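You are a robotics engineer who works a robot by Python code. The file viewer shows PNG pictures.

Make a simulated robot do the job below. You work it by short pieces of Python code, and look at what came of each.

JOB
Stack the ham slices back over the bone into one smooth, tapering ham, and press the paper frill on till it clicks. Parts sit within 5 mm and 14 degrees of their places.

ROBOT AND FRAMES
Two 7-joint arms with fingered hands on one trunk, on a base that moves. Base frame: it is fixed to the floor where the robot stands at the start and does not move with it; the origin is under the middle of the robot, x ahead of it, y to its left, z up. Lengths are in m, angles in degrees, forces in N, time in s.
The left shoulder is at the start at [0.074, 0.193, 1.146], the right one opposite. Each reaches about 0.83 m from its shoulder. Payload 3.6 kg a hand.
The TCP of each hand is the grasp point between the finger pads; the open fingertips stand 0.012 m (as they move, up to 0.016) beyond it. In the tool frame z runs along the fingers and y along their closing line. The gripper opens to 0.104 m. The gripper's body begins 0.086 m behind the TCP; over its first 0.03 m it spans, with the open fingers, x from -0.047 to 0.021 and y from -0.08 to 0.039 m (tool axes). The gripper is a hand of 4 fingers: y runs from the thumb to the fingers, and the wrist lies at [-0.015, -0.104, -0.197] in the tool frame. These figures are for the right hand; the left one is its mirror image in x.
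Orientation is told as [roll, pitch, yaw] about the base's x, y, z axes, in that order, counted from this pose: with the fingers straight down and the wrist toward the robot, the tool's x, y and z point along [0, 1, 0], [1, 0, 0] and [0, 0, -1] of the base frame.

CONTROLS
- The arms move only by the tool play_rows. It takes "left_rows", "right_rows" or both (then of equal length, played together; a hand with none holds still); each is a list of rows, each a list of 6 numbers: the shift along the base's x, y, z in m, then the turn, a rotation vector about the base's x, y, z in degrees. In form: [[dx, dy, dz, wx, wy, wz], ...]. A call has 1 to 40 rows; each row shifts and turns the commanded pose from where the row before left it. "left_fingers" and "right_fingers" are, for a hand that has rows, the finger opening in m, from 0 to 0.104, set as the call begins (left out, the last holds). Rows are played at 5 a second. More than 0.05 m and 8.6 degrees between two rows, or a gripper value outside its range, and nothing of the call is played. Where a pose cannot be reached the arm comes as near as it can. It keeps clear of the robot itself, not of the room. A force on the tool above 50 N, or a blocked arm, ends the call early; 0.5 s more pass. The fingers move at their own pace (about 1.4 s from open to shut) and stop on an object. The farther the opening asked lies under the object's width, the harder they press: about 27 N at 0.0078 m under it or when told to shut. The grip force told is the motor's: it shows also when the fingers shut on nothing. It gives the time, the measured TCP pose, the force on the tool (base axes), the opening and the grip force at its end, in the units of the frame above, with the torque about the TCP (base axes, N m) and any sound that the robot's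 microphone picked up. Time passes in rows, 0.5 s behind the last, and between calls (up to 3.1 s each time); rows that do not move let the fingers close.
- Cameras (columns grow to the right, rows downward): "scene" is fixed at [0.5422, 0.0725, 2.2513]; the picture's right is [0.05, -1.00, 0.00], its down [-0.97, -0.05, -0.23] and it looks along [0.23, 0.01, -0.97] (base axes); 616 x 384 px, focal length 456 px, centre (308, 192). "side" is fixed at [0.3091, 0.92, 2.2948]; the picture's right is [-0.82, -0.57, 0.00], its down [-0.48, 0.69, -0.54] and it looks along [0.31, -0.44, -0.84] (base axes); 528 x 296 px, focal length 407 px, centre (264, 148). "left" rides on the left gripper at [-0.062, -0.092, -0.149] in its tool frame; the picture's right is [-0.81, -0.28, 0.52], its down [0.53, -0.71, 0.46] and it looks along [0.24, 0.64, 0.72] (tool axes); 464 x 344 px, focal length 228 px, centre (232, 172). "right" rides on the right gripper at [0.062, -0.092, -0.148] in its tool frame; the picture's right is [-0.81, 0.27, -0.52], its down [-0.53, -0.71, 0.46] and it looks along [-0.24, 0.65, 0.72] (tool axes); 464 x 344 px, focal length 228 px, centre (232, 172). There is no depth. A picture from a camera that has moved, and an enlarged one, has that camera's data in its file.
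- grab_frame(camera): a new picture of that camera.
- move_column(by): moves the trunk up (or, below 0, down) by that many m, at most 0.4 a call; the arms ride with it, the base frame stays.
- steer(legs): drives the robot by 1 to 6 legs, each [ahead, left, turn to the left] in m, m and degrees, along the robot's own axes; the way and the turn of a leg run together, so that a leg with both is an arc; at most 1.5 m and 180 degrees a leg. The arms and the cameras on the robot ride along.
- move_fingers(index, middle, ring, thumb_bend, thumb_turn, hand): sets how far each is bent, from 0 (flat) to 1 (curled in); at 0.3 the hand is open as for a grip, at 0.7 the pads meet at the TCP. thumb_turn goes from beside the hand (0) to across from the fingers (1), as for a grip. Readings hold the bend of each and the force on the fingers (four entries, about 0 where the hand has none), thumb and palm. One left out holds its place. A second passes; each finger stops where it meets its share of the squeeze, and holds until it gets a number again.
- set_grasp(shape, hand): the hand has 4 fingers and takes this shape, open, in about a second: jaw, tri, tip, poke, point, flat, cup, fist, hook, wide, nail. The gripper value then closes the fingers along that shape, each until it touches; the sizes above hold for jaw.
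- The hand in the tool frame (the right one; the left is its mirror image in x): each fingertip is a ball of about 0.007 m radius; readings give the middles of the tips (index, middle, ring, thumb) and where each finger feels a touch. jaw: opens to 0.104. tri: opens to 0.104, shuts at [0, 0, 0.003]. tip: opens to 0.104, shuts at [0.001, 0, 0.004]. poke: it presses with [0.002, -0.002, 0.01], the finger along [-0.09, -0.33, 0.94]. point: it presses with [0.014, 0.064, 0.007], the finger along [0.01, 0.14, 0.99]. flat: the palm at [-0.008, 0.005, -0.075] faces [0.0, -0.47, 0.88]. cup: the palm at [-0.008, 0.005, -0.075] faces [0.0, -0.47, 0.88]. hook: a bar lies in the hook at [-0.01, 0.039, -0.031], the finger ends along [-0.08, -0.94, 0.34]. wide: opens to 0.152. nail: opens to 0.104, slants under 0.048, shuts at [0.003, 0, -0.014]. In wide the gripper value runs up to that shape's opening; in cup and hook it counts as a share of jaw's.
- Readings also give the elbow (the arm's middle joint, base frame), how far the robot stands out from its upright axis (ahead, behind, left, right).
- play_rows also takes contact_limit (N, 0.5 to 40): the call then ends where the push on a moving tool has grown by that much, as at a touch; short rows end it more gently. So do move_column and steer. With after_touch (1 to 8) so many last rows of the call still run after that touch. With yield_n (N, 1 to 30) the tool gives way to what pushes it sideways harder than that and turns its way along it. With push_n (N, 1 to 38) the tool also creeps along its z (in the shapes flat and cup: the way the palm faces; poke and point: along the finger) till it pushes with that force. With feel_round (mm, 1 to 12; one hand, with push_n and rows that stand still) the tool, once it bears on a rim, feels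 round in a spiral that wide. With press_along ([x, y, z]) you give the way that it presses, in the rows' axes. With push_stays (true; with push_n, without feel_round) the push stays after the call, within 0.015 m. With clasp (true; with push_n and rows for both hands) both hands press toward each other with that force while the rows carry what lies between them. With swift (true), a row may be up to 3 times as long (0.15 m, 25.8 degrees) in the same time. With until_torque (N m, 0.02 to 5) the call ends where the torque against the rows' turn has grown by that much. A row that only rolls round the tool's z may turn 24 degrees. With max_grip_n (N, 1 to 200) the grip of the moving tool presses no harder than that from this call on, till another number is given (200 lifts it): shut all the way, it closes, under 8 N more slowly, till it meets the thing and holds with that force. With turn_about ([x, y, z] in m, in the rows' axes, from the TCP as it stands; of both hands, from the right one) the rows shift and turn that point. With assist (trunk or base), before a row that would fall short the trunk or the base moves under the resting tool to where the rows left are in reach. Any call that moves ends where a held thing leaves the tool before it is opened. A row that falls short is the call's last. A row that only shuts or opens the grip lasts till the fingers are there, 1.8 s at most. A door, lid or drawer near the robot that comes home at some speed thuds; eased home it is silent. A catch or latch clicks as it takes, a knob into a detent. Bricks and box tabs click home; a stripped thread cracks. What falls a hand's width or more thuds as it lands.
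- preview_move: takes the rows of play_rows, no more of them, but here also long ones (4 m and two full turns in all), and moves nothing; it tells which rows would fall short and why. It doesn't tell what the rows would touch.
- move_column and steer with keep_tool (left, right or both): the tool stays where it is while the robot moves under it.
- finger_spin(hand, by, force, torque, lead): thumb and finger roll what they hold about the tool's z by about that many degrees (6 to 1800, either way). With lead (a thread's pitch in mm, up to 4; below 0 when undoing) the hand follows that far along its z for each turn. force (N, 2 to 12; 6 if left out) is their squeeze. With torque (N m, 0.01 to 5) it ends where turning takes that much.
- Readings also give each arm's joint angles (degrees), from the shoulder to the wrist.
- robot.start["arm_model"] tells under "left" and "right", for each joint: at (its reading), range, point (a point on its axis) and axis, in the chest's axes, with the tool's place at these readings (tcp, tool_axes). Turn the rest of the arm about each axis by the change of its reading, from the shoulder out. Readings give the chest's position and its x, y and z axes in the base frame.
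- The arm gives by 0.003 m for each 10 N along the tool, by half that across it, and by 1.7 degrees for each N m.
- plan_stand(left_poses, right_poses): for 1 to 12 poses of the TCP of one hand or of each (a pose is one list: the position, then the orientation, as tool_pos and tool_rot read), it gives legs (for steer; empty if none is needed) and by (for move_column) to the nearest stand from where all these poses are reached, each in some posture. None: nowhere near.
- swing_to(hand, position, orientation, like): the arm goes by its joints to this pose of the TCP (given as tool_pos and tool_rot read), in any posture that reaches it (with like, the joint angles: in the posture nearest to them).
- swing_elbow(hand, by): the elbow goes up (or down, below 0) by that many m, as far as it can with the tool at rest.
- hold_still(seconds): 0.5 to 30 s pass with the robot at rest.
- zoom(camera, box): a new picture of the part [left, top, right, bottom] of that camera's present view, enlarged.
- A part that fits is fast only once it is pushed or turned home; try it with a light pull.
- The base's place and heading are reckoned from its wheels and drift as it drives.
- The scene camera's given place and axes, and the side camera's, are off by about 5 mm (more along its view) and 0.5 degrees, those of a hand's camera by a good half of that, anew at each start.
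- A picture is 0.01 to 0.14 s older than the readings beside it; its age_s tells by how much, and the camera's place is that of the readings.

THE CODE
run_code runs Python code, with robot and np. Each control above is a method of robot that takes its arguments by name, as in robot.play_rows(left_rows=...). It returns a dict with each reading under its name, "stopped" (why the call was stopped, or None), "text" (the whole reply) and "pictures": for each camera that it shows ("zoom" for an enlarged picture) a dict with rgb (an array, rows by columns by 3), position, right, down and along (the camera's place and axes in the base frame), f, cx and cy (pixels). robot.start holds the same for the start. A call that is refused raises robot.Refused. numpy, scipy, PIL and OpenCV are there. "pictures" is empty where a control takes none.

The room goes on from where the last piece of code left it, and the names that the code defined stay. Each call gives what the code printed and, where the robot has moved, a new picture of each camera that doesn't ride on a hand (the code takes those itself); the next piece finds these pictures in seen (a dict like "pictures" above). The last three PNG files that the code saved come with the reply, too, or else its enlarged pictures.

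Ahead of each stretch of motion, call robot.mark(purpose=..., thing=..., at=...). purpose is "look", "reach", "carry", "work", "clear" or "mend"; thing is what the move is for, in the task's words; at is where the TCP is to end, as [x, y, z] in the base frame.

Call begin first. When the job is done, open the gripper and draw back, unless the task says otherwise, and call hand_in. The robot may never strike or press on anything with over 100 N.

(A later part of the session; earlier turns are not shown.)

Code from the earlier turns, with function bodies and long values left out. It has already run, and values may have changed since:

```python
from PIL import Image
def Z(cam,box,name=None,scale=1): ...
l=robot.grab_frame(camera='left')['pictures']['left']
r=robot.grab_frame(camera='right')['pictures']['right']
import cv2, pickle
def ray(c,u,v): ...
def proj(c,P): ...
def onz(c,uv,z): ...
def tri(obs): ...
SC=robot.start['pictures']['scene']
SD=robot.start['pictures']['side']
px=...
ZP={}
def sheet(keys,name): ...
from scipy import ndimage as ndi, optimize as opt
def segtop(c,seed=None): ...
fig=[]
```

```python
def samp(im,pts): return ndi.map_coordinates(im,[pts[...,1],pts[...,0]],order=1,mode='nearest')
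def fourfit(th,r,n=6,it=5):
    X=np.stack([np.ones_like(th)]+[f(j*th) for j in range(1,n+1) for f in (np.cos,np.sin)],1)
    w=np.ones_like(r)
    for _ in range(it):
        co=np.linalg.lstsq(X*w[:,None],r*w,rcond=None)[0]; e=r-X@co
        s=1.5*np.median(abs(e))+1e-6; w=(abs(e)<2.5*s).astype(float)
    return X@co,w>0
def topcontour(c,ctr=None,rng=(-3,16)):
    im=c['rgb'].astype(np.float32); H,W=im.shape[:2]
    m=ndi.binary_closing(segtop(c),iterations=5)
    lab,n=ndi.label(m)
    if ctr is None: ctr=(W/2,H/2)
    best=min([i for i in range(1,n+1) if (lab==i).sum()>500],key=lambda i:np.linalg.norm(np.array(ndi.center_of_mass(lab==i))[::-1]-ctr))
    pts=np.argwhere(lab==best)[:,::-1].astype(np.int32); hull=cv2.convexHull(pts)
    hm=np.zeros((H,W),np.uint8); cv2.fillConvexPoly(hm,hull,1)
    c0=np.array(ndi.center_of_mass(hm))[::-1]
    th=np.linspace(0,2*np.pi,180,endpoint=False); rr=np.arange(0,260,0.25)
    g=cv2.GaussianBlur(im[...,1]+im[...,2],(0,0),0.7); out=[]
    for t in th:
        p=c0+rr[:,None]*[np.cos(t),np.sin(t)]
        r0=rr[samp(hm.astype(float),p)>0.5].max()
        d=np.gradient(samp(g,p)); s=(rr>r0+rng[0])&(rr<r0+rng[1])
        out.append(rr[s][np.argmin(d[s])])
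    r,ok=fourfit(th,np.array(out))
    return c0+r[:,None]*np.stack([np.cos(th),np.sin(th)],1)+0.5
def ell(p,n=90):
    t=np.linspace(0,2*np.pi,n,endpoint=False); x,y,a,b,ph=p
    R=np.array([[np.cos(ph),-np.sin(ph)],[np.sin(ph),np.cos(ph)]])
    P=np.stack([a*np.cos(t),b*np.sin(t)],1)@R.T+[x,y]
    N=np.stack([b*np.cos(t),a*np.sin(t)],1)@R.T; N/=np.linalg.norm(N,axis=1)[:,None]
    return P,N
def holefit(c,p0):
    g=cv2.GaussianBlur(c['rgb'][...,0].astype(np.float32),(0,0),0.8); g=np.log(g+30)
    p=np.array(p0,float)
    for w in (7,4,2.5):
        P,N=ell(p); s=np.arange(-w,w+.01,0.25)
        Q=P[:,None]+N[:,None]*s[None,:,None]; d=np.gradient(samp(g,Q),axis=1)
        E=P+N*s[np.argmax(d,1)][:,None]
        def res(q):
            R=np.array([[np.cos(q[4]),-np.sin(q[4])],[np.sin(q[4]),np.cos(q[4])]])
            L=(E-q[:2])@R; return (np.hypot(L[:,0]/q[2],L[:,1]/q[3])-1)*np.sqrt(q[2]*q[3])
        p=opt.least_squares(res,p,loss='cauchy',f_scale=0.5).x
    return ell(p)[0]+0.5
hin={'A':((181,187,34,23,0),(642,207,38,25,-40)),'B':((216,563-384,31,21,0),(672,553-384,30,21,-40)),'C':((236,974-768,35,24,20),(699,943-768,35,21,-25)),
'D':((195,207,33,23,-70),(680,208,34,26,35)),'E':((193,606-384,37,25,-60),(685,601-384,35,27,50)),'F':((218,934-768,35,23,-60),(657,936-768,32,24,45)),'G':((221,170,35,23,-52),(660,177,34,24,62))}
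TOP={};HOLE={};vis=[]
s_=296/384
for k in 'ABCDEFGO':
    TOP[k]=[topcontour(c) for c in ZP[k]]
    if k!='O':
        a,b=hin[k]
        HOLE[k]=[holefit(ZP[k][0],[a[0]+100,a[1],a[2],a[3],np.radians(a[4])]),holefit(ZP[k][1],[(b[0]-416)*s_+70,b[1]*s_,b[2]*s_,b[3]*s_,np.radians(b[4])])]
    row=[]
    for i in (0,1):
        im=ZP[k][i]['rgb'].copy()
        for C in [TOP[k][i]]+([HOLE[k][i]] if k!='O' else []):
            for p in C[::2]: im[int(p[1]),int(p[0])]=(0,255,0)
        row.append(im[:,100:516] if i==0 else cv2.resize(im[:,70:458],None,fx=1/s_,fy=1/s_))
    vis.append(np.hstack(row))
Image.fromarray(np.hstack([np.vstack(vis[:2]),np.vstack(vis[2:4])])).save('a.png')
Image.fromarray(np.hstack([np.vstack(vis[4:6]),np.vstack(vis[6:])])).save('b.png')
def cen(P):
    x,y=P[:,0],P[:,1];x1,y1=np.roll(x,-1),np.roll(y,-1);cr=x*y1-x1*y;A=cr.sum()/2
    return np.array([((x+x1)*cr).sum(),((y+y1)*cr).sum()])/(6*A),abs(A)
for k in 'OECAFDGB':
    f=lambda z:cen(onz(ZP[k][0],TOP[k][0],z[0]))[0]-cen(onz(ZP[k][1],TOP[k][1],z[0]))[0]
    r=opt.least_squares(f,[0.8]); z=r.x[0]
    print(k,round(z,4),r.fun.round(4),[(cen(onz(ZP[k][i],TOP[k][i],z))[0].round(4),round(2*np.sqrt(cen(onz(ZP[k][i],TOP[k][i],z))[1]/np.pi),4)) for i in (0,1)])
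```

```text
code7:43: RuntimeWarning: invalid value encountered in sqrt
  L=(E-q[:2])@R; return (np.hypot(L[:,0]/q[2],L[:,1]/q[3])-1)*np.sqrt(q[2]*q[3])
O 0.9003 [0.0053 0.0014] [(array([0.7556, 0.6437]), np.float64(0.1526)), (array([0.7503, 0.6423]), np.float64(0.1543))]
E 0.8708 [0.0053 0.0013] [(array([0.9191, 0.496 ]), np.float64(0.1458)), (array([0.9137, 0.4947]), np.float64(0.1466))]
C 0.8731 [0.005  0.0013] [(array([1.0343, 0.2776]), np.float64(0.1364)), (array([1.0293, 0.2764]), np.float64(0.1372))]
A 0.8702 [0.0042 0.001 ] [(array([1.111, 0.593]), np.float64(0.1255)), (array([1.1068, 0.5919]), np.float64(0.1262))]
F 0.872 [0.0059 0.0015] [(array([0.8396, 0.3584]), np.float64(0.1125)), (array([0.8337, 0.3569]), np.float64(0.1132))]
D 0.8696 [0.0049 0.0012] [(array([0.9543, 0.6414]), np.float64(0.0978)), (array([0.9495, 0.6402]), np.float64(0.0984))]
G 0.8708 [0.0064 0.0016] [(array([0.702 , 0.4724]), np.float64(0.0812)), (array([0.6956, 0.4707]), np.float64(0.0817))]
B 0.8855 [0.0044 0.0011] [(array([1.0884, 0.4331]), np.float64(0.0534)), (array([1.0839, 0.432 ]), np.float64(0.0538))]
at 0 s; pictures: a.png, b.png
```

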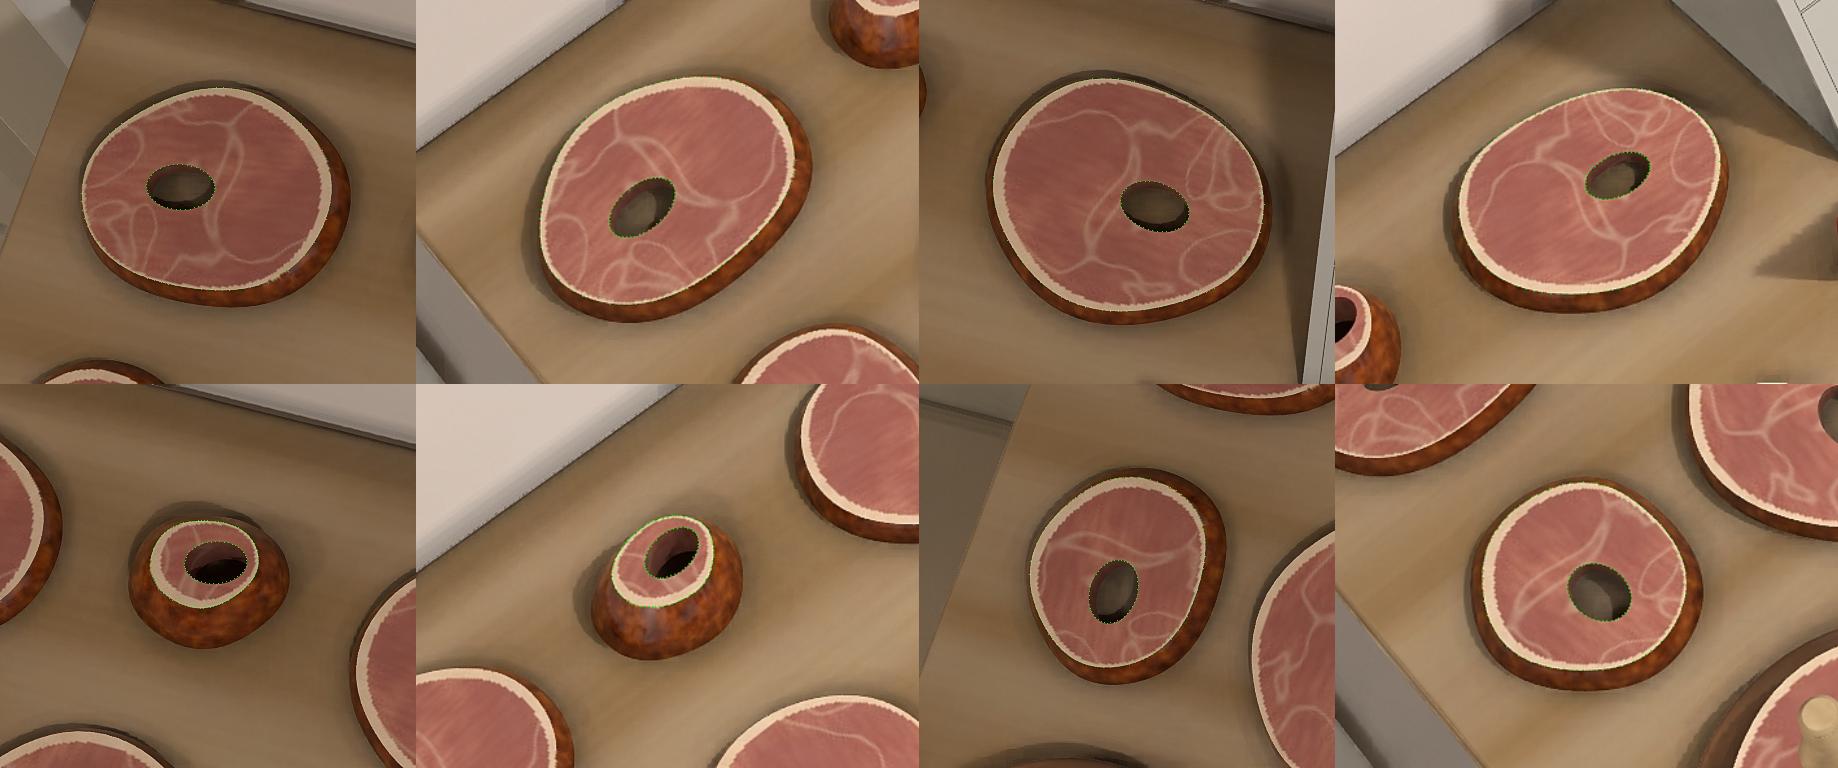

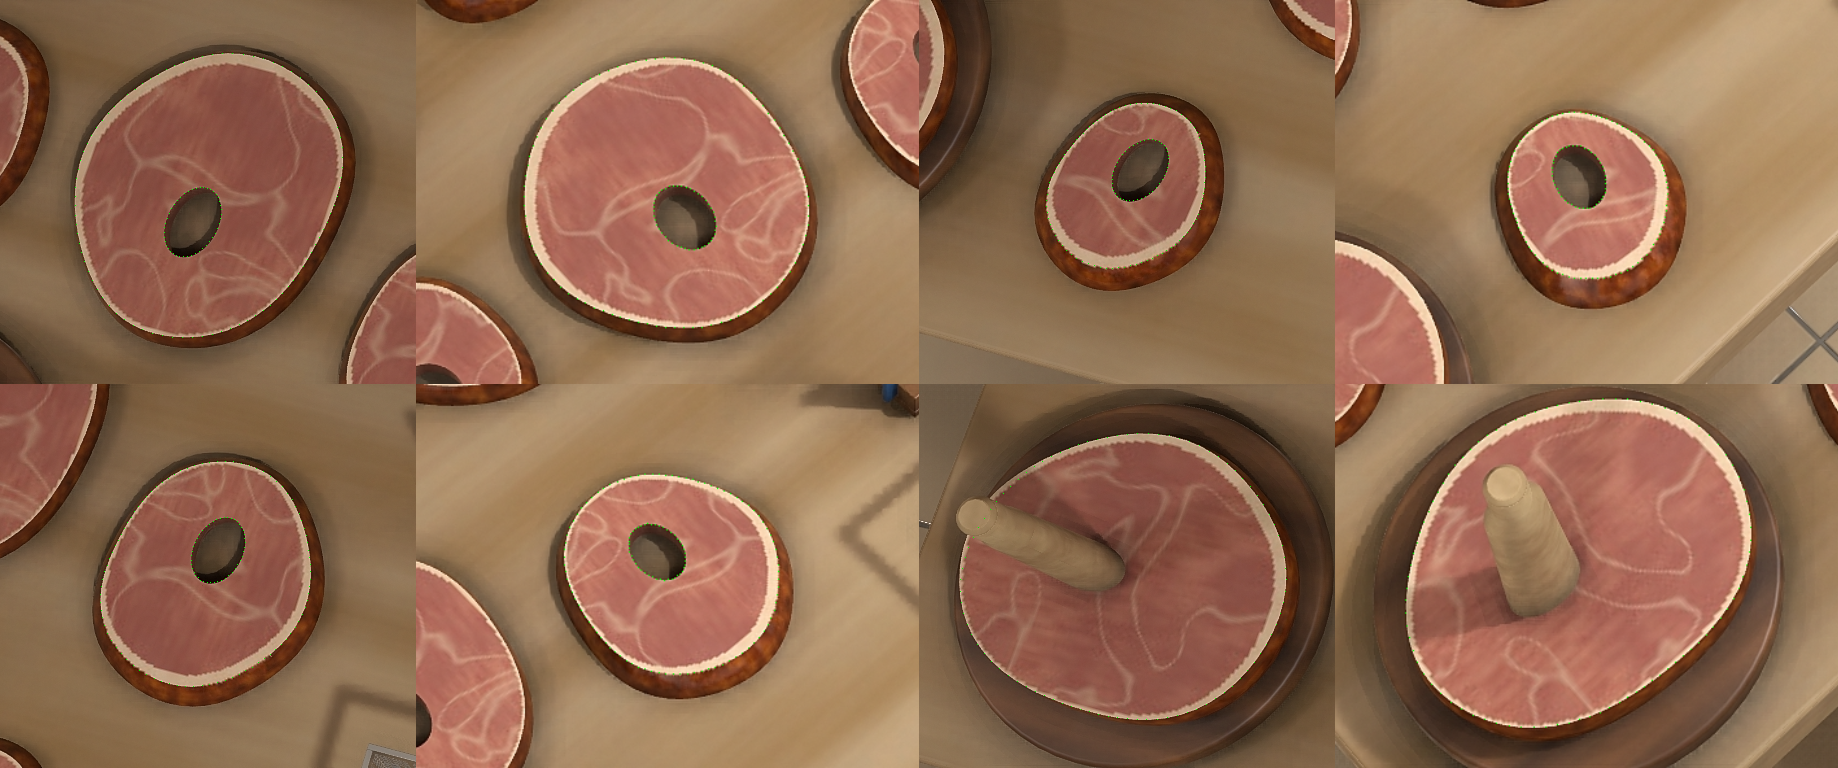

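```python
import matplotlib; matplotlib.use('Agg'); import matplotlib.pyplot as plt
ZT={'O':0.9003,'B':0.8855}
def ellfit(P):
    c=P.mean(0); ev,V=np.linalg.eigh(np.cov((P-c).T))
    def res(q):
        R=np.array([[np.cos(q[4]),-np.sin(q[4])],[np.sin(q[4]),np.cos(q[4])]])
        L=(P-q[:2])@R; return (np.hypot(L[:,0]/q[2],L[:,1]/q[3])-1)*np.sqrt(abs(q[2]*q[3]))
    return opt.least_squares(res,[*c,np.sqrt(2*ev[1]),np.sqrt(2*ev[0]),np.arctan2(V[1,1],V[0,1])],x_scale=[1e-3]*4+[.1]).x
def R2(a): return np.array([[np.cos(a),-np.sin(a)],[np.sin(a),np.cos(a)]])
plt.figure(figsize=(10,9)); INFO={}
for k in 'ECAFDGB':
    for i in (0,1):
        z=ZT.get(k,0.871); T=onz(ZP[k][i],TOP[k][i],z)[:,:2]; Hh=onz(ZP[k][i],HOLE[k][i],z)[:,:2]
        q=ellfit(Hh); c=cen(T)[0]; ph=q[4]
        if (c-q[:2])@[np.cos(ph),np.sin(ph)]<0: ph+=np.pi
        ph=(ph+np.pi)%(2*np.pi)-np.pi
        L=(T-q[:2])@R2(ph)
        print(k,i,'hole',q[:2].round(4),(2000*q[2:4]).round(1),'dir',round(np.degrees(ph),1),'cen',((c-q[:2])@R2(ph)*1000).round(1),'ext',(L.min(0)*1000).round(1),(L.max(0)*1000).round(1))
        INFO[k,i]=(q[:2],ph,L)
        plt.plot(*L.T*1000,label=k if i==0 else None,lw=.8)
plt.axis('equal');plt.grid();plt.legend();plt.savefig('a.png')
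P,e=tri([(ZP['O'][0],157,133),(ZP['O'][1],(587-416)*s_+70,(485-384)*s_)]);print('bone top',P,e)
```

```text
Traceback (most recent call last):
  File "code8", line 2, in <module>
    import matplotlib; matplotlib.use('Agg'); import matplotlib.pyplot as plt
    ^^^^^^^^^^^^^^^^^
ModuleNotFoundError: No module named 'matplotlib'
at 0 s; pictures: none, as the robot has not moved
```

```python
ZT={'O':0.9003,'B':0.8855}
def ellfit(P):
    c=P.mean(0); ev,V=np.linalg.eigh(np.cov((P-c).T))
    def res(q):
        R=np.array([[np.cos(q[4]),-np.sin(q[4])],[np.sin(q[4]),np.cos(q[4])]])
        L=(P-q[:2])@R; return (np.hypot(L[:,0]/q[2],L[:,1]/q[3])-1)*np.sqrt(abs(q[2]*q[3]))*1000
    return opt.least_squares(res,[*c,np.sqrt(2*ev[1]),np.sqrt(2*ev[0]),np.arctan2(V[1,1],V[0,1])],x_scale=[1e-3]*4+[.1]).x
def R2(a): return np.array([[np.cos(a),-np.sin(a)],[np.sin(a),np.cos(a)]])
INFO={}; cv=np.full((800,1000,3),255,np.uint8)
def dr(L,col,cv_=None,sc=5000,o=(400,400),closed=True):
    cv2.polylines(cv if cv_ is None else cv_,[np.round(np.stack([o[0]+L[:,0]*sc,o[1]-L[:,1]*sc],1)*16).astype(np.int32)],closed,col,1,cv2.LINE_AA,4)
for k in 'ECAFDGB':
    for i in (0,1):
        z=ZT.get(k,0.871); T=onz(ZP[k][i],TOP[k][i],z)[:,:2]; Hh=onz(ZP[k][i],HOLE[k][i],z)[:,:2]
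        q=ellfit(Hh); c=cen(T)[0]; ph=q[4]
        if (c-q[:2])@[np.cos(ph),np.sin(ph)]<0: ph+=np.pi
        ph=(ph+np.pi)%(2*np.pi)-np.pi
        L=(T-q[:2])@R2(ph)
        print(k,i,'hole',q[:2].round(4),(2000*q[2:4]).round(1),'dir',round(np.degrees(ph),1),'cen',((c-q[:2])@R2(ph)*1000).round(1),'ext',(L.min(0)*1000).round(1),(L.max(0)*1000).round(1))
        INFO[k,i]=(q[:2],ph,L)
        dr(L,(255,0,0) if i else (0,0,255)); dr((Hh-q[:2])@R2(ph),(0,120,0))
Image.fromarray(cv).save('a.png')
P,e=tri([(ZP['O'][0],157,133),(ZP['O'][1],(587-416)*s_+70,(485-384)*s_)]);print('bone top',P,e)
```

```text
E 0 hole [0.9023 0.5014] [38.9 27.2] dir -18.3 cen [17.6  0.1] ext [-61.9 -65.4] [95.2 70.1]
E 1 hole [0.8968 0.5002] [39.1 27.2] dir -18.1 cen [17.7  0. ] ext [-62.1 -65.8] [95.9 70.3]
C 0 hole [1.0296 0.2624] [38.  26.5] dir 70.1 cen [16.5  0.1] ext [-57.9 -61.2] [89.3 65.7]
C 1 hole [1.0248 0.2598] [38.1 26.6] dir 70.8 cen [16.6 -0.1] ext [-58.3 -61.9] [89.8 65.9]
A 0 hole [1.1117 0.6078] [36.9 26.1] dir -94.0 cen [15.2  0. ] ext [-53.1 -56.3] [82.1 60.2]
A 1 hole [1.1074 0.6074] [37.2 26.1] dir -93.6 cen [15.3 -0.1] ext [-53.3 -56.9] [82.7 60.5]
F 0 hole [0.8529 0.3543] [35.9 25.7] dir 160.7 cen [13.7  0.2] ext [-47.6 -50.4] [73.7 54.3]
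F 1 hole [0.8472 0.3522] [36.1 25.7] dir 161.0 cen [13.8  0.2] ext [-47.8 -50.8] [74.2 54.5]
D 0 hole [0.9423 0.6418] [34.9 25.3] dir -5.1 cen [11.7  0.1] ext [-41.5 -43.9] [63.7 47.1]
D 1 hole [0.9371 0.6414] [35.2 25.3] dir -5.0 cen [11.8  0. ] ext [-41.7 -44.2] [64.1 47.2]
G 0 hole [0.7104 0.4673] [34.  24.6] dir 148.3 cen [9.9 0.1] ext [-34.4 -36.3] [53.2 39.2]
G 1 hole [0.704  0.4657] [34.1 24.8] dir 147.9 cen [9.9 0.2] ext [-34.6 -36.5] [53.5 39.4]
B 0 hole [1.0889 0.4268] [33.1 23.9] dir 94.1 cen [6.3 0.1] ext [-22.7 -24. ] [34.6 25.7]
B 1 hole [1.0845 0.4255] [33.2 23.9] dir 92.1 cen [6.5 0.3] ext [-22.8 -24.1] [35.2 26.2]
bone top [0.75638992 0.66102954 1.028147  ] [np.float64(0.0026676475646937817), np.float64(0.0026676475646938654)]
at 0 s; pictures: a.png
```

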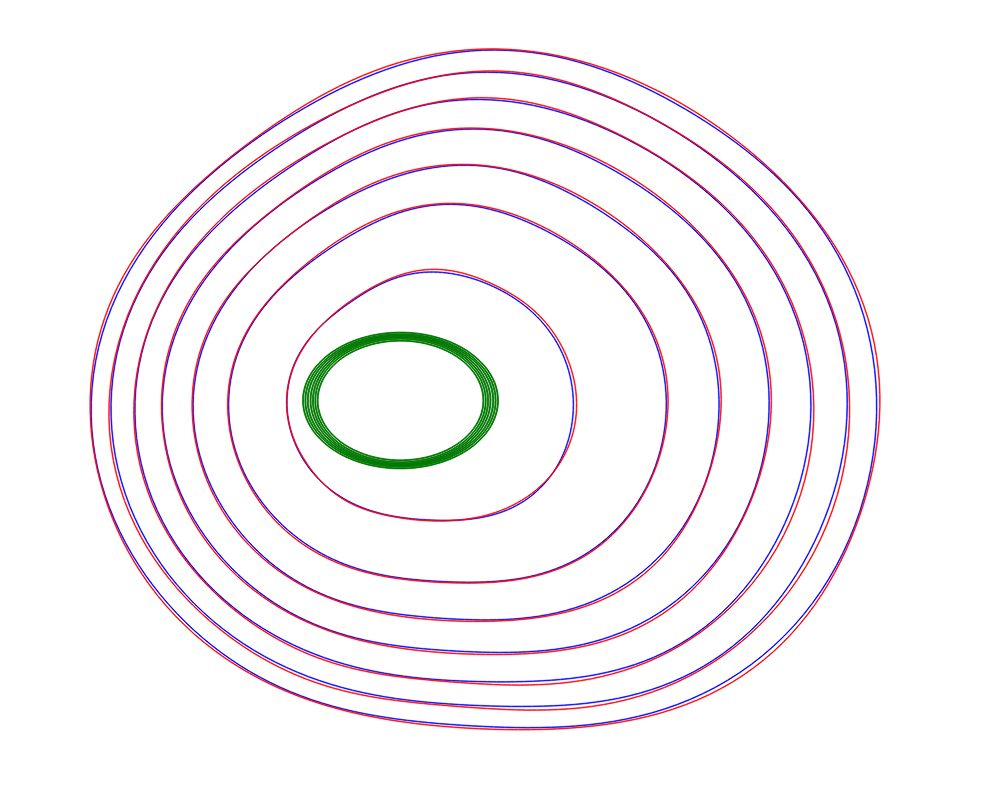

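```python
def radial(L,th):
    a=np.arctan2(L[:,1],L[:,0]); r=np.hypot(*L.T); o=np.argsort(a)
    return np.interp(th,a[o],r[o],period=2*np.pi)
for i in (0,1):
    T=onz(ZP['O'][i],TOP['O'][i],0.9003)[:,:2]; LE=INFO['E',i][2]
    def res(q):
        L=(T-q[:2])@R2(q[2]); return 1000*(np.hypot(*L.T)-q[3]*radial(LE,np.arctan2(L[:,1],L[:,0])))
    r=opt.least_squares(res,[0.755,0.661,-1.6,1.05],loss='cauchy',f_scale=.3,x_scale=[1e-3,1e-3,.01,.01])
    print('O',i,r.x[:2].round(4),np.degrees(r.x[2]).round(1),r.x[3],np.median(abs(r.fun)))
    INFO['O',i]=(r.x[:2],r.x[2],LE*r.x[3])
order='OECAFDGB'
# bottom rim height: maximise the edge response of previous slice's top outline
for k,pv in zip(order[1:],order[:-1]):
    for i in (0,1):
        c=ZP[k][i]; h,ph,_=INFO[k,i]; L=INFO[pv,i][2]; W=L@R2(ph).T+h
        g=cv2.GaussianBlur(c['rgb'].astype(np.float32),(0,0),0.8); g=g[...,1]+g[...,2]
        tow=(np.array(c['position'])[:2]-h); tow/=np.linalg.norm(tow); n=(W-cen(W)[0]); n/=np.linalg.norm(n,axis=1)[:,None]; s=n@tow>0.3
        zs=np.arange(0.83,0.868,0.0005); sc=[]
        for z in zs:
            a=proj(c,np.c_[W+n*0.0006,np.full(len(W),z)])-.5; b=proj(c,np.c_[W-n*0.0006,np.full(len(W),z)])-.5
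            sc.append((samp(g,a)-samp(g,b))[s].mean())
        print(k,i,'thick',round(ZT.get(k,0.871)-zs[np.argmax(sc)],4),end='; ')
    print()
for nm,uv in dict(nl=(77,245),fl=(141,76),nr=(545,381),door1=(135,80),).items(): print(nm,onz(SC,uv,0.857).round(3))
print('floor pts',onz(SC,[(0,101),(104,136),(120,150)],0).round(2),onz(SD,[(150,290),(165,255)],0).round(2))
FA=Z('scene',[491,268,593,332]);FB=Z('side',[362,34,450,83])
print('frill top',tri([(FA,603/2,396/2),(FB,478/2,308/2)]), 'crown',tri([(FA,613/2,398/2),(FB,486/2,291/2)]))
print('frill base',onz(FA,[(487/2,396/2),(545/2,341/2),(545/2,453/2)],0.857))
a=Z('scene',[125,330,210,384],'a.png',1.5);b=Z('side',[325,190,425,250],'b.png',2);c=Z('side',[378,100,466,160],'c.png',2)
```

```text
O 0 [0.7597 0.6626] -102.0 1.0526495024880822 0.18128381985237085
O 1 [0.7541 0.6605] -102.0 1.052599347921866 0.13768300015078172
E 0 thick 0.0115; E 1 thick 0.011; 
C 0 thick 0.012; C 1 thick 0.0115; 
A 0 thick 0.012; A 1 thick 0.0115; 
F 0 thick 0.013; F 1 thick 0.0115; 
D 0 thick 0.012; D 1 thick 0.012; 
G 0 thick 0.012; G 1 thick 0.012; 
B 0 thick 0.026; B 1 thick 0.026; 
nl [[0.666 0.786 0.857]]
fl [[1.237 0.667 0.857]]
nr [[ 0.35  -0.617  0.857]]
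door1 [[1.222 0.685 0.857]]
floor pts [[1.48 1.76 0.  ]
 [1.31 1.18 0.  ]
 [1.24 1.08 0.  ]] [[1.13 0.82 0.  ]
 [1.2  0.63 0.  ]]
frill top (array([ 0.56782044, -0.60186097,  0.89483813]), [np.float64(0.004701199416157224), np.float64(0.004701199416157201)]) crown (array([ 0.56693175, -0.59774651,  0.90804045]), [np.float64(0.00496615238482185), np.float64(0.004966152384821748)])
frill base [[ 0.57165456 -0.59047258  0.857     ]
 [ 0.5857515  -0.60563831  0.857     ]
 [ 0.55864375 -0.60397524  0.857     ]]
at 0 s; pictures: a.png, b.png, c.png
```

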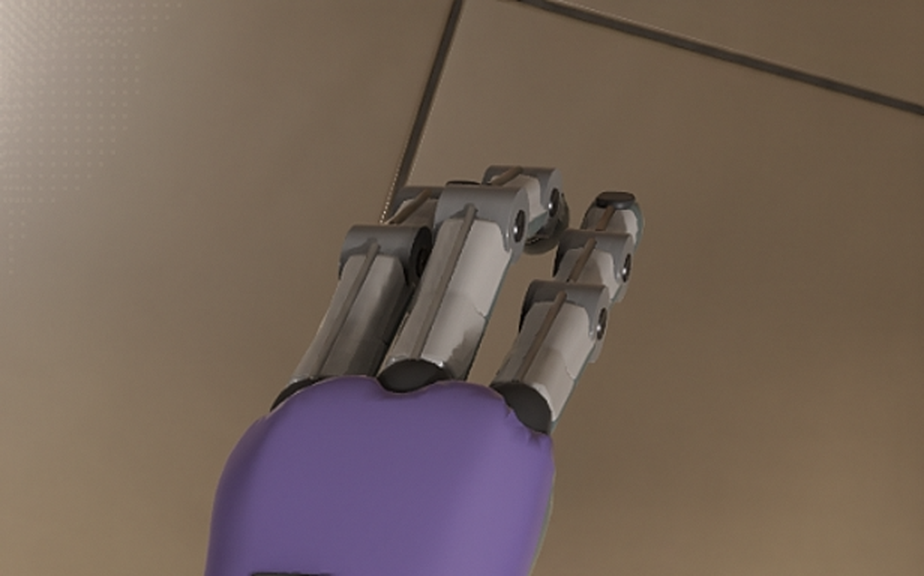

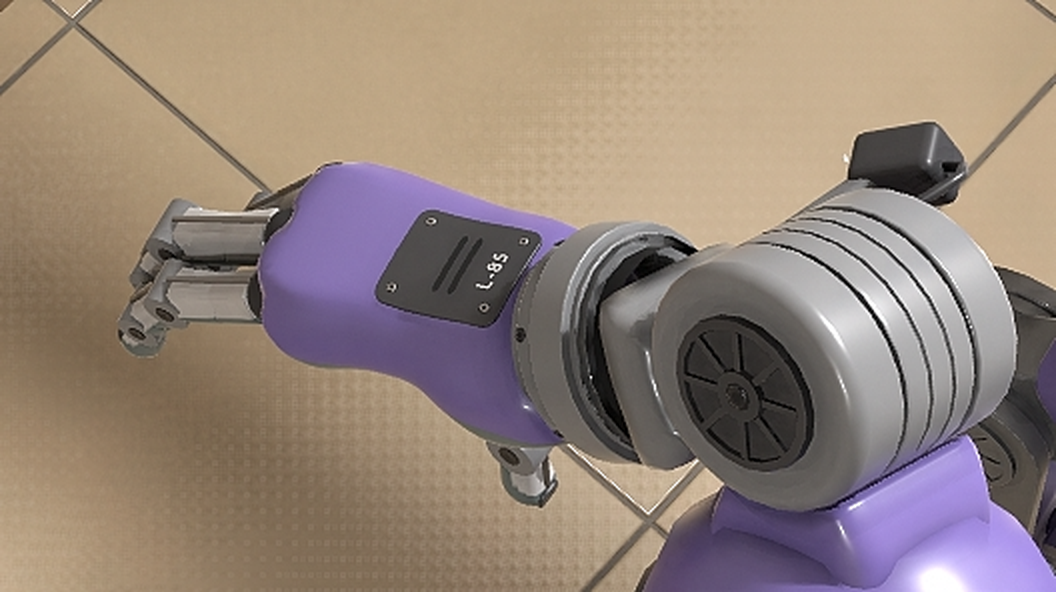

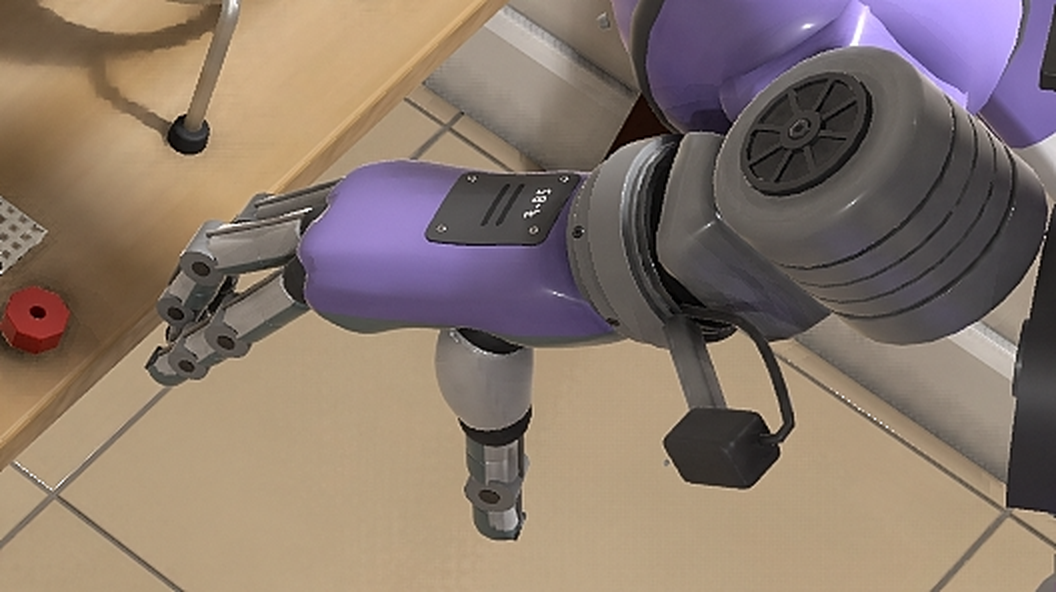

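```python
from scipy.spatial.transform import Rotation as Rot
R0=np.array([[0,1,0],[1,0,0],[0,0,-1.]]).T
def rpy2R(r): return Rot.from_euler('xyz',r,degrees=True).as_matrix()@R0
def R2rpy(R): return Rot.from_matrix(R@R0.T).as_euler('xyz',degrees=True)
AM=robot.start['arm_model']
def rod(a,t):
    K=np.array([[0,-a[2],a[1]],[a[2],0,-a[0]],[-a[1],a[0],0]]); return np.eye(3)+np.sin(t)*K+(1-np.cos(t))*K@K
def fk(h,q):
    m=AM[h]; R=np.eye(3); t=np.zeros(3); pts=[];axs=[]
    for p,a,q0,qi in zip(m['point'],m['axis'],m['at'],q):
        p=np.array(p);a=np.array(a);a=a/np.linalg.norm(a)
        pts.append(R@p+t);axs.append(R@a)
        Rj=rod(a,np.radians(qi-q0)); t=t+R@(p-Rj@p); R=R@Rj
    return R@np.array(m['tcp'])+t, R@np.array(m['tool_axes']).T, np.array(pts), np.array(axs)
def ik(h,p,R,q0,it=60,marg=3,center=0.0):
    rg=np.array(AM[h]['range']); lo,hi=rg[:,0]+marg,rg[:,1]-marg; q=np.clip(np.array(q0,float),lo,hi)
    for _ in range(it):
        pp,RR,pts,axs=fk(h,q); e=np.r_[p-pp,0.25*Rot.from_matrix(R@RR.T).as_rotvec()]
        if np.linalg.norm(e)<3e-4: return q,True
        J=np.vstack([np.cross(axs,pp-pts).T,0.25*axs.T]); free=np.ones(7,bool)
        for _2 in range(3):
            Jf=J*free; dq=np.degrees(Jf.T@np.linalg.solve(Jf@Jf.T+2e-4*np.eye(6),e))
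            bad=((q<=lo+1e-6)&(dq<0))|((q>=hi-1e-6)&(dq>0))
            if not bad.any(): break
            free&=~bad
        dq*=min(1,20/(abs(dq).max()+1e-9)); q=np.clip(q+dq,lo,hi)
    return q,False
CP=np.array(robot.start['chest position']);CA=np.array(robot.start['chest axes']).T
for h in ('left','right'):
    p,R,pts,ax=fk(h,AM[h]['at']); print(CP+CA@p,R2rpy(CA@R),[np.linalg.norm(pts[3]-pts[1]),np.linalg.norm(pts[5]-pts[3])], R.T@ax[6], R.T@(pts[5]-p))
a=Z('side',[380,60,528,296],'a.png',2)
a=Z('side',[130,200,400,296],'b.png',2)
print(robot.plan_stand(right_poses=[[0.757,0.63,0.91,0,0,-12],[1.107,0.58,0.865,0,0,-4],[0.93,0.49,0.865,0,0,72],[0.83,0.36,0.865,0,0,-109]],left_poses=[[1.04,0.29,0.865,0,0,-20],[0.757,0.63,0.92,0,0,168]]))
```

```text
[0.33842739 0.3722     1.11252503] [-3.60965852e-04 -2.09788115e-09 -1.21253013e-02] [np.float64(0.3133625855139697), np.float64(0.2895101207211934)] [-4.44204260e-05 -6.01822172e-01 -7.98621649e-01] [ 0.01497419 -0.10447669 -0.19729357]
[0.35281034 0.0364     1.14911478] [-0.02818626 -0.03838213 -0.035644  ] [np.float64(0.3133332092198336), np.float64(0.28951492189522804)] [-2.51392388e-05  6.01845256e-01  7.98652217e-01] [-0.01496295 -0.10452287 -0.19723985]
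{'stopped': None, 'text': 'legs: [[0.45, 0.375, 0.0], [0.0, 0.0, 15.0]]\nby: -0.1', 'legs': [[0.45, 0.375, 0.0], [0.0, 0.0, 15.0]], 'by': -0.1, 'pictures': {}}
at 0 s; pictures: scene, side, a.png, b.png
```

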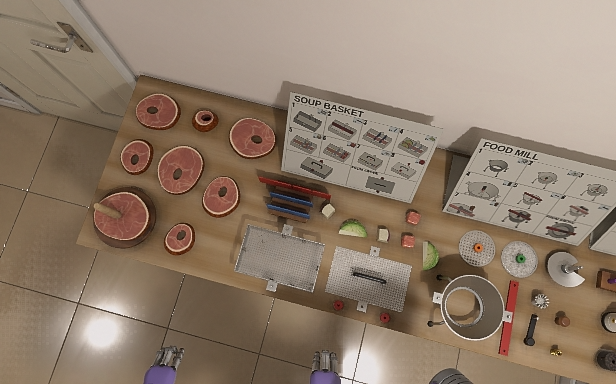

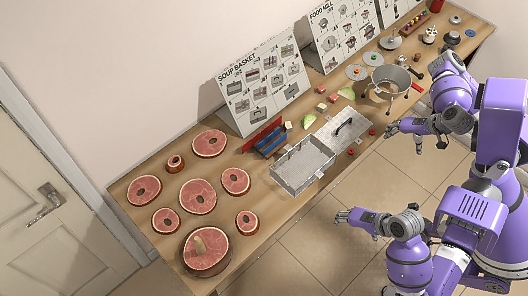

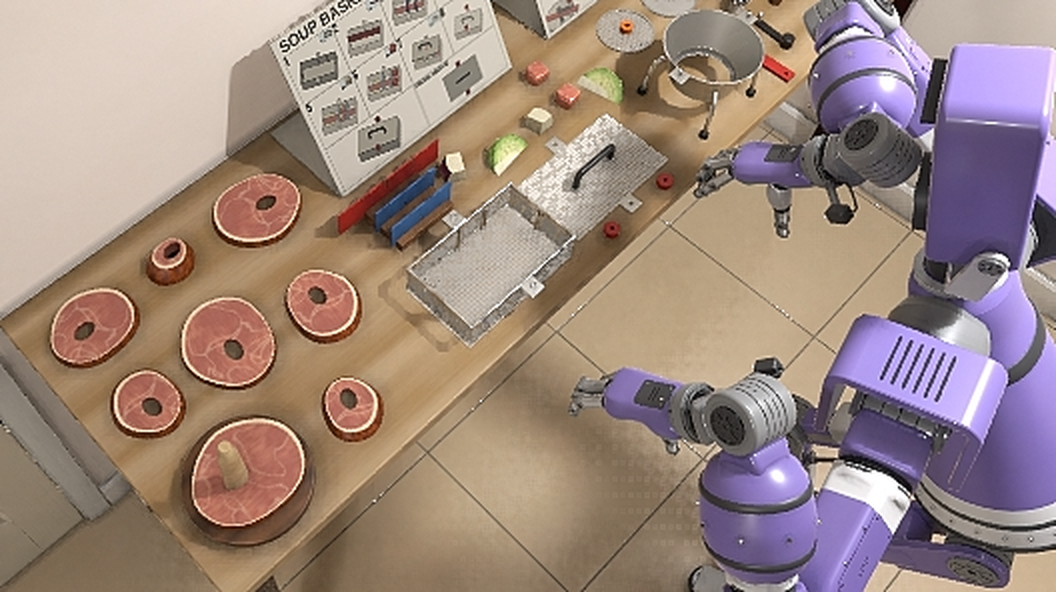

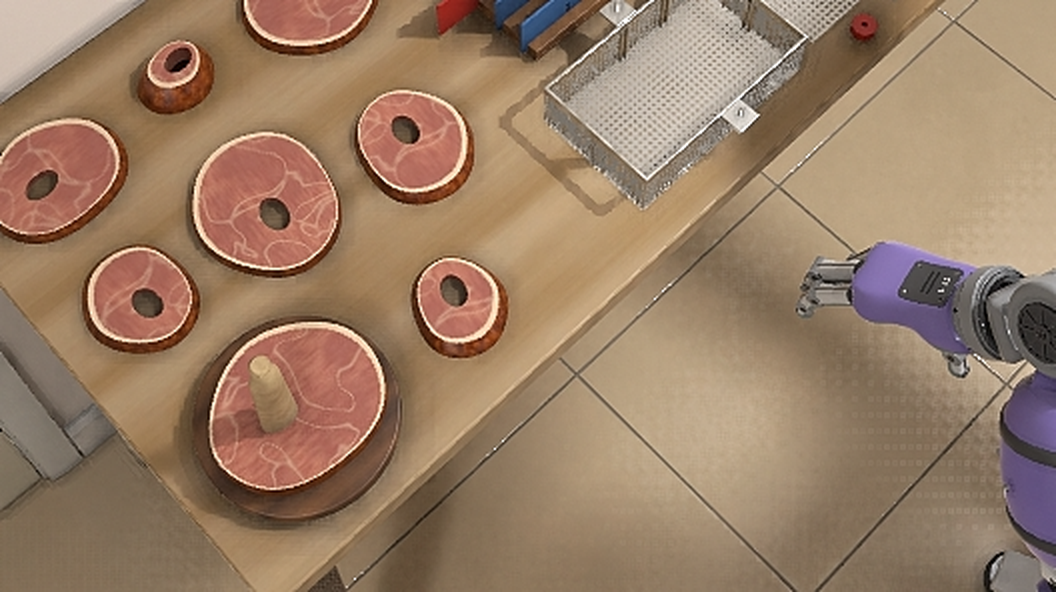

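```python
a=Z('side',[368,150,528,296],'a.png',2.5)
print(a['f'],a['cx'],a['cy'])
for uv in [(387,272),(395,275),(514,283),(520,240),(480,255),(490,262)]:
    print(uv,[onz(SD,uv,z)[0].round(3) for z in (0.05,0.2,0.5,0.8)])
print(robot.start['text'][:1500])
for poses in ([[1.107,0.58,0.865,0,0,-4]],[[1.04,0.29,0.865,0,0,160]],[[0.567,-0.6,0.88,0,0,0]]):
    print(robot.plan_stand(right_poses=poses)['text'])
print(robot.plan_stand(left_poses=[[1.04,0.29,0.865,0,0,-20],[0.757,0.63,0.92,0,0,168]])['text'])
```

```text
824.4 -7.2 -4.1
(387, 272) [array([0.112, 0.016, 0.05 ]), array([0.126, 0.077, 0.2  ]), array([0.152, 0.197, 0.5  ]), array([0.178, 0.318, 0.8  ])]
(395, 275) [array([0.069, 0.006, 0.05 ]), array([0.085, 0.067, 0.2  ]), array([0.117, 0.189, 0.5  ]), array([0.15 , 0.312, 0.8  ])]
(514, 283) [array([-0.479, -0.319,  0.05 ]), array([-0.426, -0.237,  0.2  ]), array([-0.321, -0.071,  0.5  ]), array([-0.215,  0.095,  0.8  ])]
(520, 240) [array([-0.436, -0.583,  0.05 ]), array([-0.386, -0.483,  0.2  ]), array([-0.287, -0.282,  0.5  ]), array([-0.187, -0.081,  0.8  ])]
(480, 255) [array([-0.276, -0.367,  0.05 ]), array([-0.237, -0.281,  0.2  ]), array([-0.159, -0.109,  0.5  ]), array([-0.081,  0.063,  0.8  ])]
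(490, 262) [array([-0.335, -0.359,  0.05 ]), array([-0.292, -0.274,  0.2  ]), array([-0.206, -0.103,  0.5  ]), array([-0.12 ,  0.068,  0.8  ])]
time: 0.0
left_tool_pos: [0.3396, 0.3716, 1.1128]
left_tool_rot: [0.0, 0.0, 0.0]
left_contact_force: [-0.8, 0.5, -0.6]
left_ft_torque: [0.02, 0.0, -0.01]
left_gripper_width: 0.1039
left_grasp_force: 0.0
left_shape: jaw
left_bend: [0.3, 0.3, 0.3, 0.3, 0.97]
left_finger forces: [0.1, 0.0, 0.0, 0.0, 0.0, 0.0]
left_fingertips: [[-0.0063, 0.0582, 0.0026], [0.0115, 0.0593, 0.0041], [0.0284, 0.06, 0.0001], [-0.0002, -0.0596, 0.0022]]
left_joint angles: [16.1, 76.5, 63.7, 131.5, 91.7, -104.8, 30.3]
left_elbow: [0.0794, 0.5036, 1.099]
right_tool_pos: [0.3533, 0.0377, 1.1486]
right_tool_rot: [-0.1, 0.1, 0.1]
right_contact_force: [0.0, -0.1, -0.4]
right_ft_torque: [-0.03, -0.01, -0.03]
right_gripper_width: 0.1035
right_grasp_force: 0.0
right_shape: jaw
right_bend: [0.3, 0.3, 0.3, 0.3, 0.97]
right_finger forces: [0.0, 0.0, 0.0, 0.0, 0.1, 0.0]
right_fingertips: [[0.006, 0.0576, 0.0034], [-0.0111, 0.0592, 0.0037], [-0.0278, 0.059, -0.0002], [0.0003, -0.059, 0.0015]]
right_joint angles: [142.2, 13.2, -65.6, 122.3, -91.4, 115.2, -74.2]
right_elbow: [0.3562, -0.2405, 1.2754]
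trunk travel left (down, up): [-0.379, 0.157]
robot x, y, heading: [-0.0013, 0.0014, 0.1]
stands out: [0.433, 0.265, 0.57, 0.309]
chest position: [0.0564, 0.0002, 1.1559]
chest axes: [[0.8678, 0.0, -0.4969], [0.0, 1.0, 0.0], [0.4969, 0.0, 0.8678]]
legs: [[0.45, 0.45, 0.0], [0.0, 0.0, 30.0]]
by: 0.0
legs: [[0.45, 0.375, 0.0], [0.0, 0.0, 30.0]]
by: -0.1
legs: [[0.075, -0.075, 0.0]]
by: 0.0
legs: [[0.375, 0.15, 0.0]]
by: -0.1
at 0 s; pictures: scene, side, a.png
```

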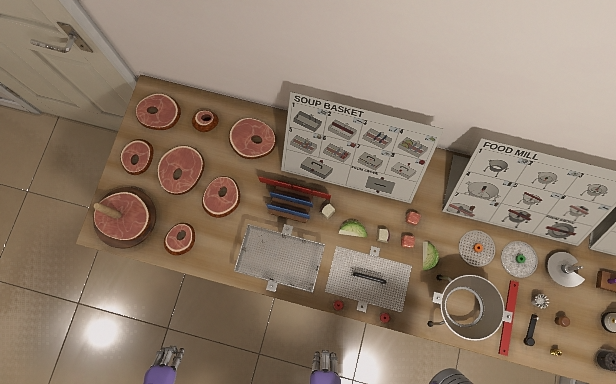

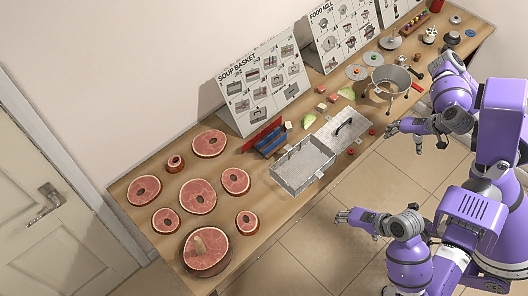

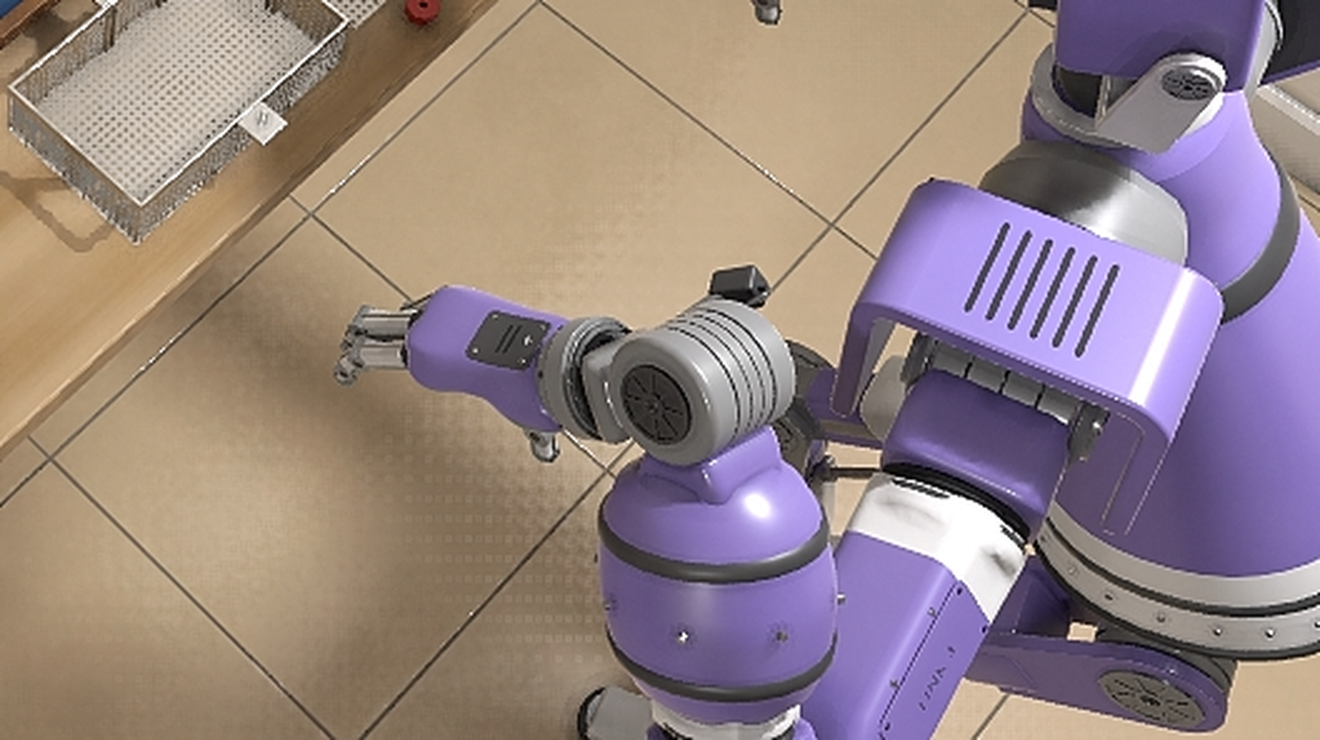

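```python
import time
TH=np.radians(-12.7); T0=np.array([0.666,0.786])
def uv2xy(u,v): return T0+R2(TH)@[u,v]
def xy2uv(p): return R2(-TH)@(np.array(p[:2])-T0)
def Rz(d): return Rot.from_euler('z',d,degrees=True).as_matrix()
def Ry(d): return Rot.from_euler('y',d,degrees=True).as_matrix()
def Rx(d): return Rot.from_euler('x',d,degrees=True).as_matrix()
def chest(stand,cp=CP,ca=CA):
    Rb=Rz(stand[2]); return np.array([stand[0],stand[1],0])+Rb@cp, Rb@ca
rng=np.random.default_rng(0)
def sols(h,p,R,ch,n=6):
    pc=ch[1].T@(np.array(p)-ch[0]); Rc=ch[1].T@R; out=[]
    sh=np.array(AM[h]['point'][1]); w=pc+Rc@np.array([0.015 if h=='left' else -0.015,-0.1045,-0.1973])
    if np.linalg.norm(w-sh)>0.62: return out
    rg=np.array(AM[h]['range'])
    for i in range(n):
        q,ok=ik(h,pc,Rc,rng.uniform(rg[:,0],rg[:,1])*0.8,it=40)
        if ok: out.append(q)
    return out
HP={k:(INFO[k,0][0]+INFO[k,1][0])/2 for k in order}; DD={k:np.degrees(INFO[k,0][1]+INFO[k,1][1])/2 for k in order}
print(HP,DD)
t=time.time()
for su,sv,hd in [(-0.17,-0.27,0),(-0.17,-0.30,25)]:
    st=[*uv2xy(su,sv),hd-12.7]; ch=chest(st); print('stand',np.round(st,3))
    for h in ('right','left'):
        for k in 'OECAFB':
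            p=np.r_[HP[k]+0.025*np.array([np.cos(np.radians(DD[k])),np.sin(np.radians(DD[k]))]),0.92 if k=='O' else 0.865]
            print(h,k,''.join('#' if sols(h,p,Rz(y-12.7)@R0,ch,3) else '.' for y in range(-180,180,15)))
print(time.time()-t)
```

```text
{'O': array([0.75691367, 0.66155306]), 'E': array([0.89956296, 0.50079046]), 'C': array([1.02719911, 0.26108625]), 'A': array([1.10955882, 0.60763562]), 'F': array([0.85002818, 0.35321788]), 'D': array([0.93969769, 0.64159515]), 'G': array([0.70722496, 0.46648378]), 'B': array([1.08668156, 0.42617958])} {'O': np.float64(-102.01177016022179), 'E': np.float64(-18.174387134919748), 'C': np.float64(70.45330847054657), 'A': np.float64(-93.77034651552724), 'F': np.float64(160.84699266876686), 'D': np.float64(-5.08273223833296), 'G': np.float64(148.08114554503726), 'B': np.float64(93.12135537996372)}
stand [  0.441   0.56  -12.7  ]
right O #.#........####.###.#.#.
right E ###..#...#.####.####.#.#
right C ......############......
right A ............###.........
right F #.#.#..#########.#####.#
right B .........########.......
left O ######..............####
left E ###############.##.#.###
left C ........######..........
left A ......#.#########.#.....
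left F ###########.##..#.....##
left B ......##.####.####......
stand [ 0.434  0.531 12.3  ]
right O #......##..###.....###.#
right E .#..#.....##########.###
right C .#.####################.
right A .........##.########....
right F ##.##.#..........#######
right B ......##############....
left O #.#.#####........#......
left E .....#####.#####........
left C ........................
left A ..........######........
left F ....#.########..........
left B ..........##............
22.825260400772095
at 0 s; pictures: none, as the robot has not moved
```

```python
def rodv(a,t):
    K=np.array([[0,-a[2],a[1]],[a[2],0,-a[0]],[-a[1],a[0],0]]); t=np.asarray(t)[...,None,None]
    return np.eye(3)+np.sin(t)*K+(1-np.cos(t))*(K@K)
def sp1(a,p,q):
    pp=p-(p@a)[...,None]*a; qq=q-(q@a)[...,None]*a
    return np.arctan2(np.cross(pp,qq)@a,(pp*qq).sum(-1))
def dec3(a1,a2,a3,R):
    q=R@a3; c=a1@a2; x=np.cross(a1,a2)
    al=(c*(a2@a3)-q@a1)/(c*c-1); be=(c*(q@a1)-a2@a3)/(c*c-1)
    g=np.sqrt(np.maximum(0,(1-al**2-be**2-2*al*be*c)/(x@x))); out=[]
    for s in (1,-1):
        z=al[:,None]*a1+be[:,None]*a2+s*g[:,None]*x
        t2=sp1(a2,np.broadcast_to(a3,z.shape),z); t1=sp1(a1,z,q)
        R3=np.swapaxes(rodv(a1,t1)@rodv(a2,t2),1,2)@R
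        t3=sp1(a3,np.broadcast_to(a2,z.shape),R3@a2); out.append(np.stack([t1,t2,t3],1))
    return out
ARM={}
for h in AM:
    m=AM[h]; A=np.array(m['axis']);A/=np.linalg.norm(A,axis=1)[:,None]; Pn=np.array(m['point']); Rt=np.array(m['tool_axes']).T
    q4=np.linspace(2,144,400); W=rodv(A[3],np.radians(q4-m['at'][3]))@(Pn[5]-Pn[3])+Pn[3]-Pn[1]; dd=np.linalg.norm(W,axis=1); i0=np.argmax(dd)
    ARM[h]=dict(A=A,P=Pn,Rt=Rt,wt=Rt.T@(Pn[5]-np.array(m['tcp'])),q4=q4[i0:][::-1],dd=dd[i0:][::-1],at=np.array(m['at']),rg=np.array(m['range']))
    print(h,dd.max(),q4[i0],dd.min())
def aik(h,p,R,ch,ns=72):
    a=ARM[h];A=a['A'];Pn=a['P']; pc=ch[1].T@(np.array(p)-ch[0]); Rc=ch[1].T@R
    w=pc+Rc@a['wt']-Pn[1]; d=np.linalg.norm(w)
    if d>a['dd'][-1] or d<a['dd'][0]: return np.zeros((0,7)),np.zeros((0,3)),np.zeros(0)
    q4=np.interp(d,a['dd'],a['q4']); R4=rod(A[3],np.radians(q4-a['at'][3])); w0=R4@(Pn[5]-Pn[3])+Pn[3]-Pn[1]
    Ra=Rot.align_vectors([w/d],[w0/np.linalg.norm(w0)])[0].as_matrix()
    Rs=rodv(w/d,np.linspace(0,2*np.pi,ns,endpoint=False))@Ra
    Rw=np.swapaxes(Rs@R4,1,2)@Rc@a['Rt'].T
    el=(Rs@(Pn[3]-Pn[1])+Pn[1])@ch[1].T+ch[0]; Q=[]
    for s in dec3(*A[:3],Rs):
        for t in dec3(*A[4:],Rw):
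            Q.append(np.c_[np.degrees(s),np.full(ns,q4-a['at'][3]),np.degrees(t)]+a['at'])
    Q=(np.vstack(Q)+180)%360-180; el=np.tile(el,(4,1))
    mg=np.minimum(Q-a['rg'][:,0],a['rg'][:,1]-Q); mg[:,3]=np.minimum(Q[:,3]-18,144-Q[:,3]); mg=mg.min(1); ok=mg>-0.5
    return Q[ok],el[ok],mg[ok]
def okel(h,el,ch):
    l=(el-ch[0])@ch[1]; return (el[:,2]>0.99)&(l[:,1]*(1 if h=='left' else -1)>0.15)
def margin(h,p,R,ch):
    Q,el,mg=aik(h,p,R,ch); s=okel(h,el,ch)
    return mg[s].max() if s.any() else -1
Q,el,mg=aik('left',robot.start['left_tool_pos'],R0,(CP,CA));print(Q[np.argmin(abs(Q-AM['left']['at']).sum(1))].round(1))
def dv(d): return np.array([np.cos(np.radians(d)),np.sin(np.radians(d))])
print(' '*8+''.join(str(abs(y)//10%10) if y%45==0 else ' ' for y in range(-180,180,15)))
for su,sv,hd in [(-0.17,-0.27,0),(-0.17,-0.30,25)]:
    st=[*uv2xy(su,sv),hd-12.7]; ch=chest(st); print('stand',np.round(st,3))
    for h in ('right','left'):
        for k in 'OECAFB':
            p=np.r_[HP[k]+0.025*dv(DD[k]),0.92 if k=='O' else 0.865]
            ms=[margin(h,p,Rz(y-12.7)@R0,ch) for y in range(-180,180,15)]
            print('%5s'%h,k,''.join('.' if m<0 else str(min(9,int(m//5))) for m in ms))
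```

```text
left 0.6028722961711209 11.2531328320802 0.2419623768655333
right 0.6028476813597389 11.2531328320802 0.2419212996555732
[  16.8   76.7   62.9  131.4   91.6 -104.7   30.4]
        8  3  9  4  0  4  9  3  
stand [  0.441   0.56  -12.7  ]
right O ..............2222346654
right E ........1456666678998754
right C ......4556899999973.....
right A ........................
right F 544444444221011234578876
right B ..........45677774......
 left O 333210............012233
 left E 456799976544455544433333
 left C .........44.............
 left A ......1689999987654.....
 left F .4567886655542..........
 left B .......5899987654.......
stand [ 0.434  0.531 12.3  ]
right O 776542.....02100.0012456
right E 544333344444322334678986
right C .0232334456777899998641.
right A .........45789999861....
right F 554433321.......01234566
right B ......344567899999963...
 left O 5676543210......02344455
 left E .....4567776654.........
 left C ........................
 left A ..........4544..........
 left F ........................
 left B ........................
at 0 s; pictures: none, as the robot has not moved
```

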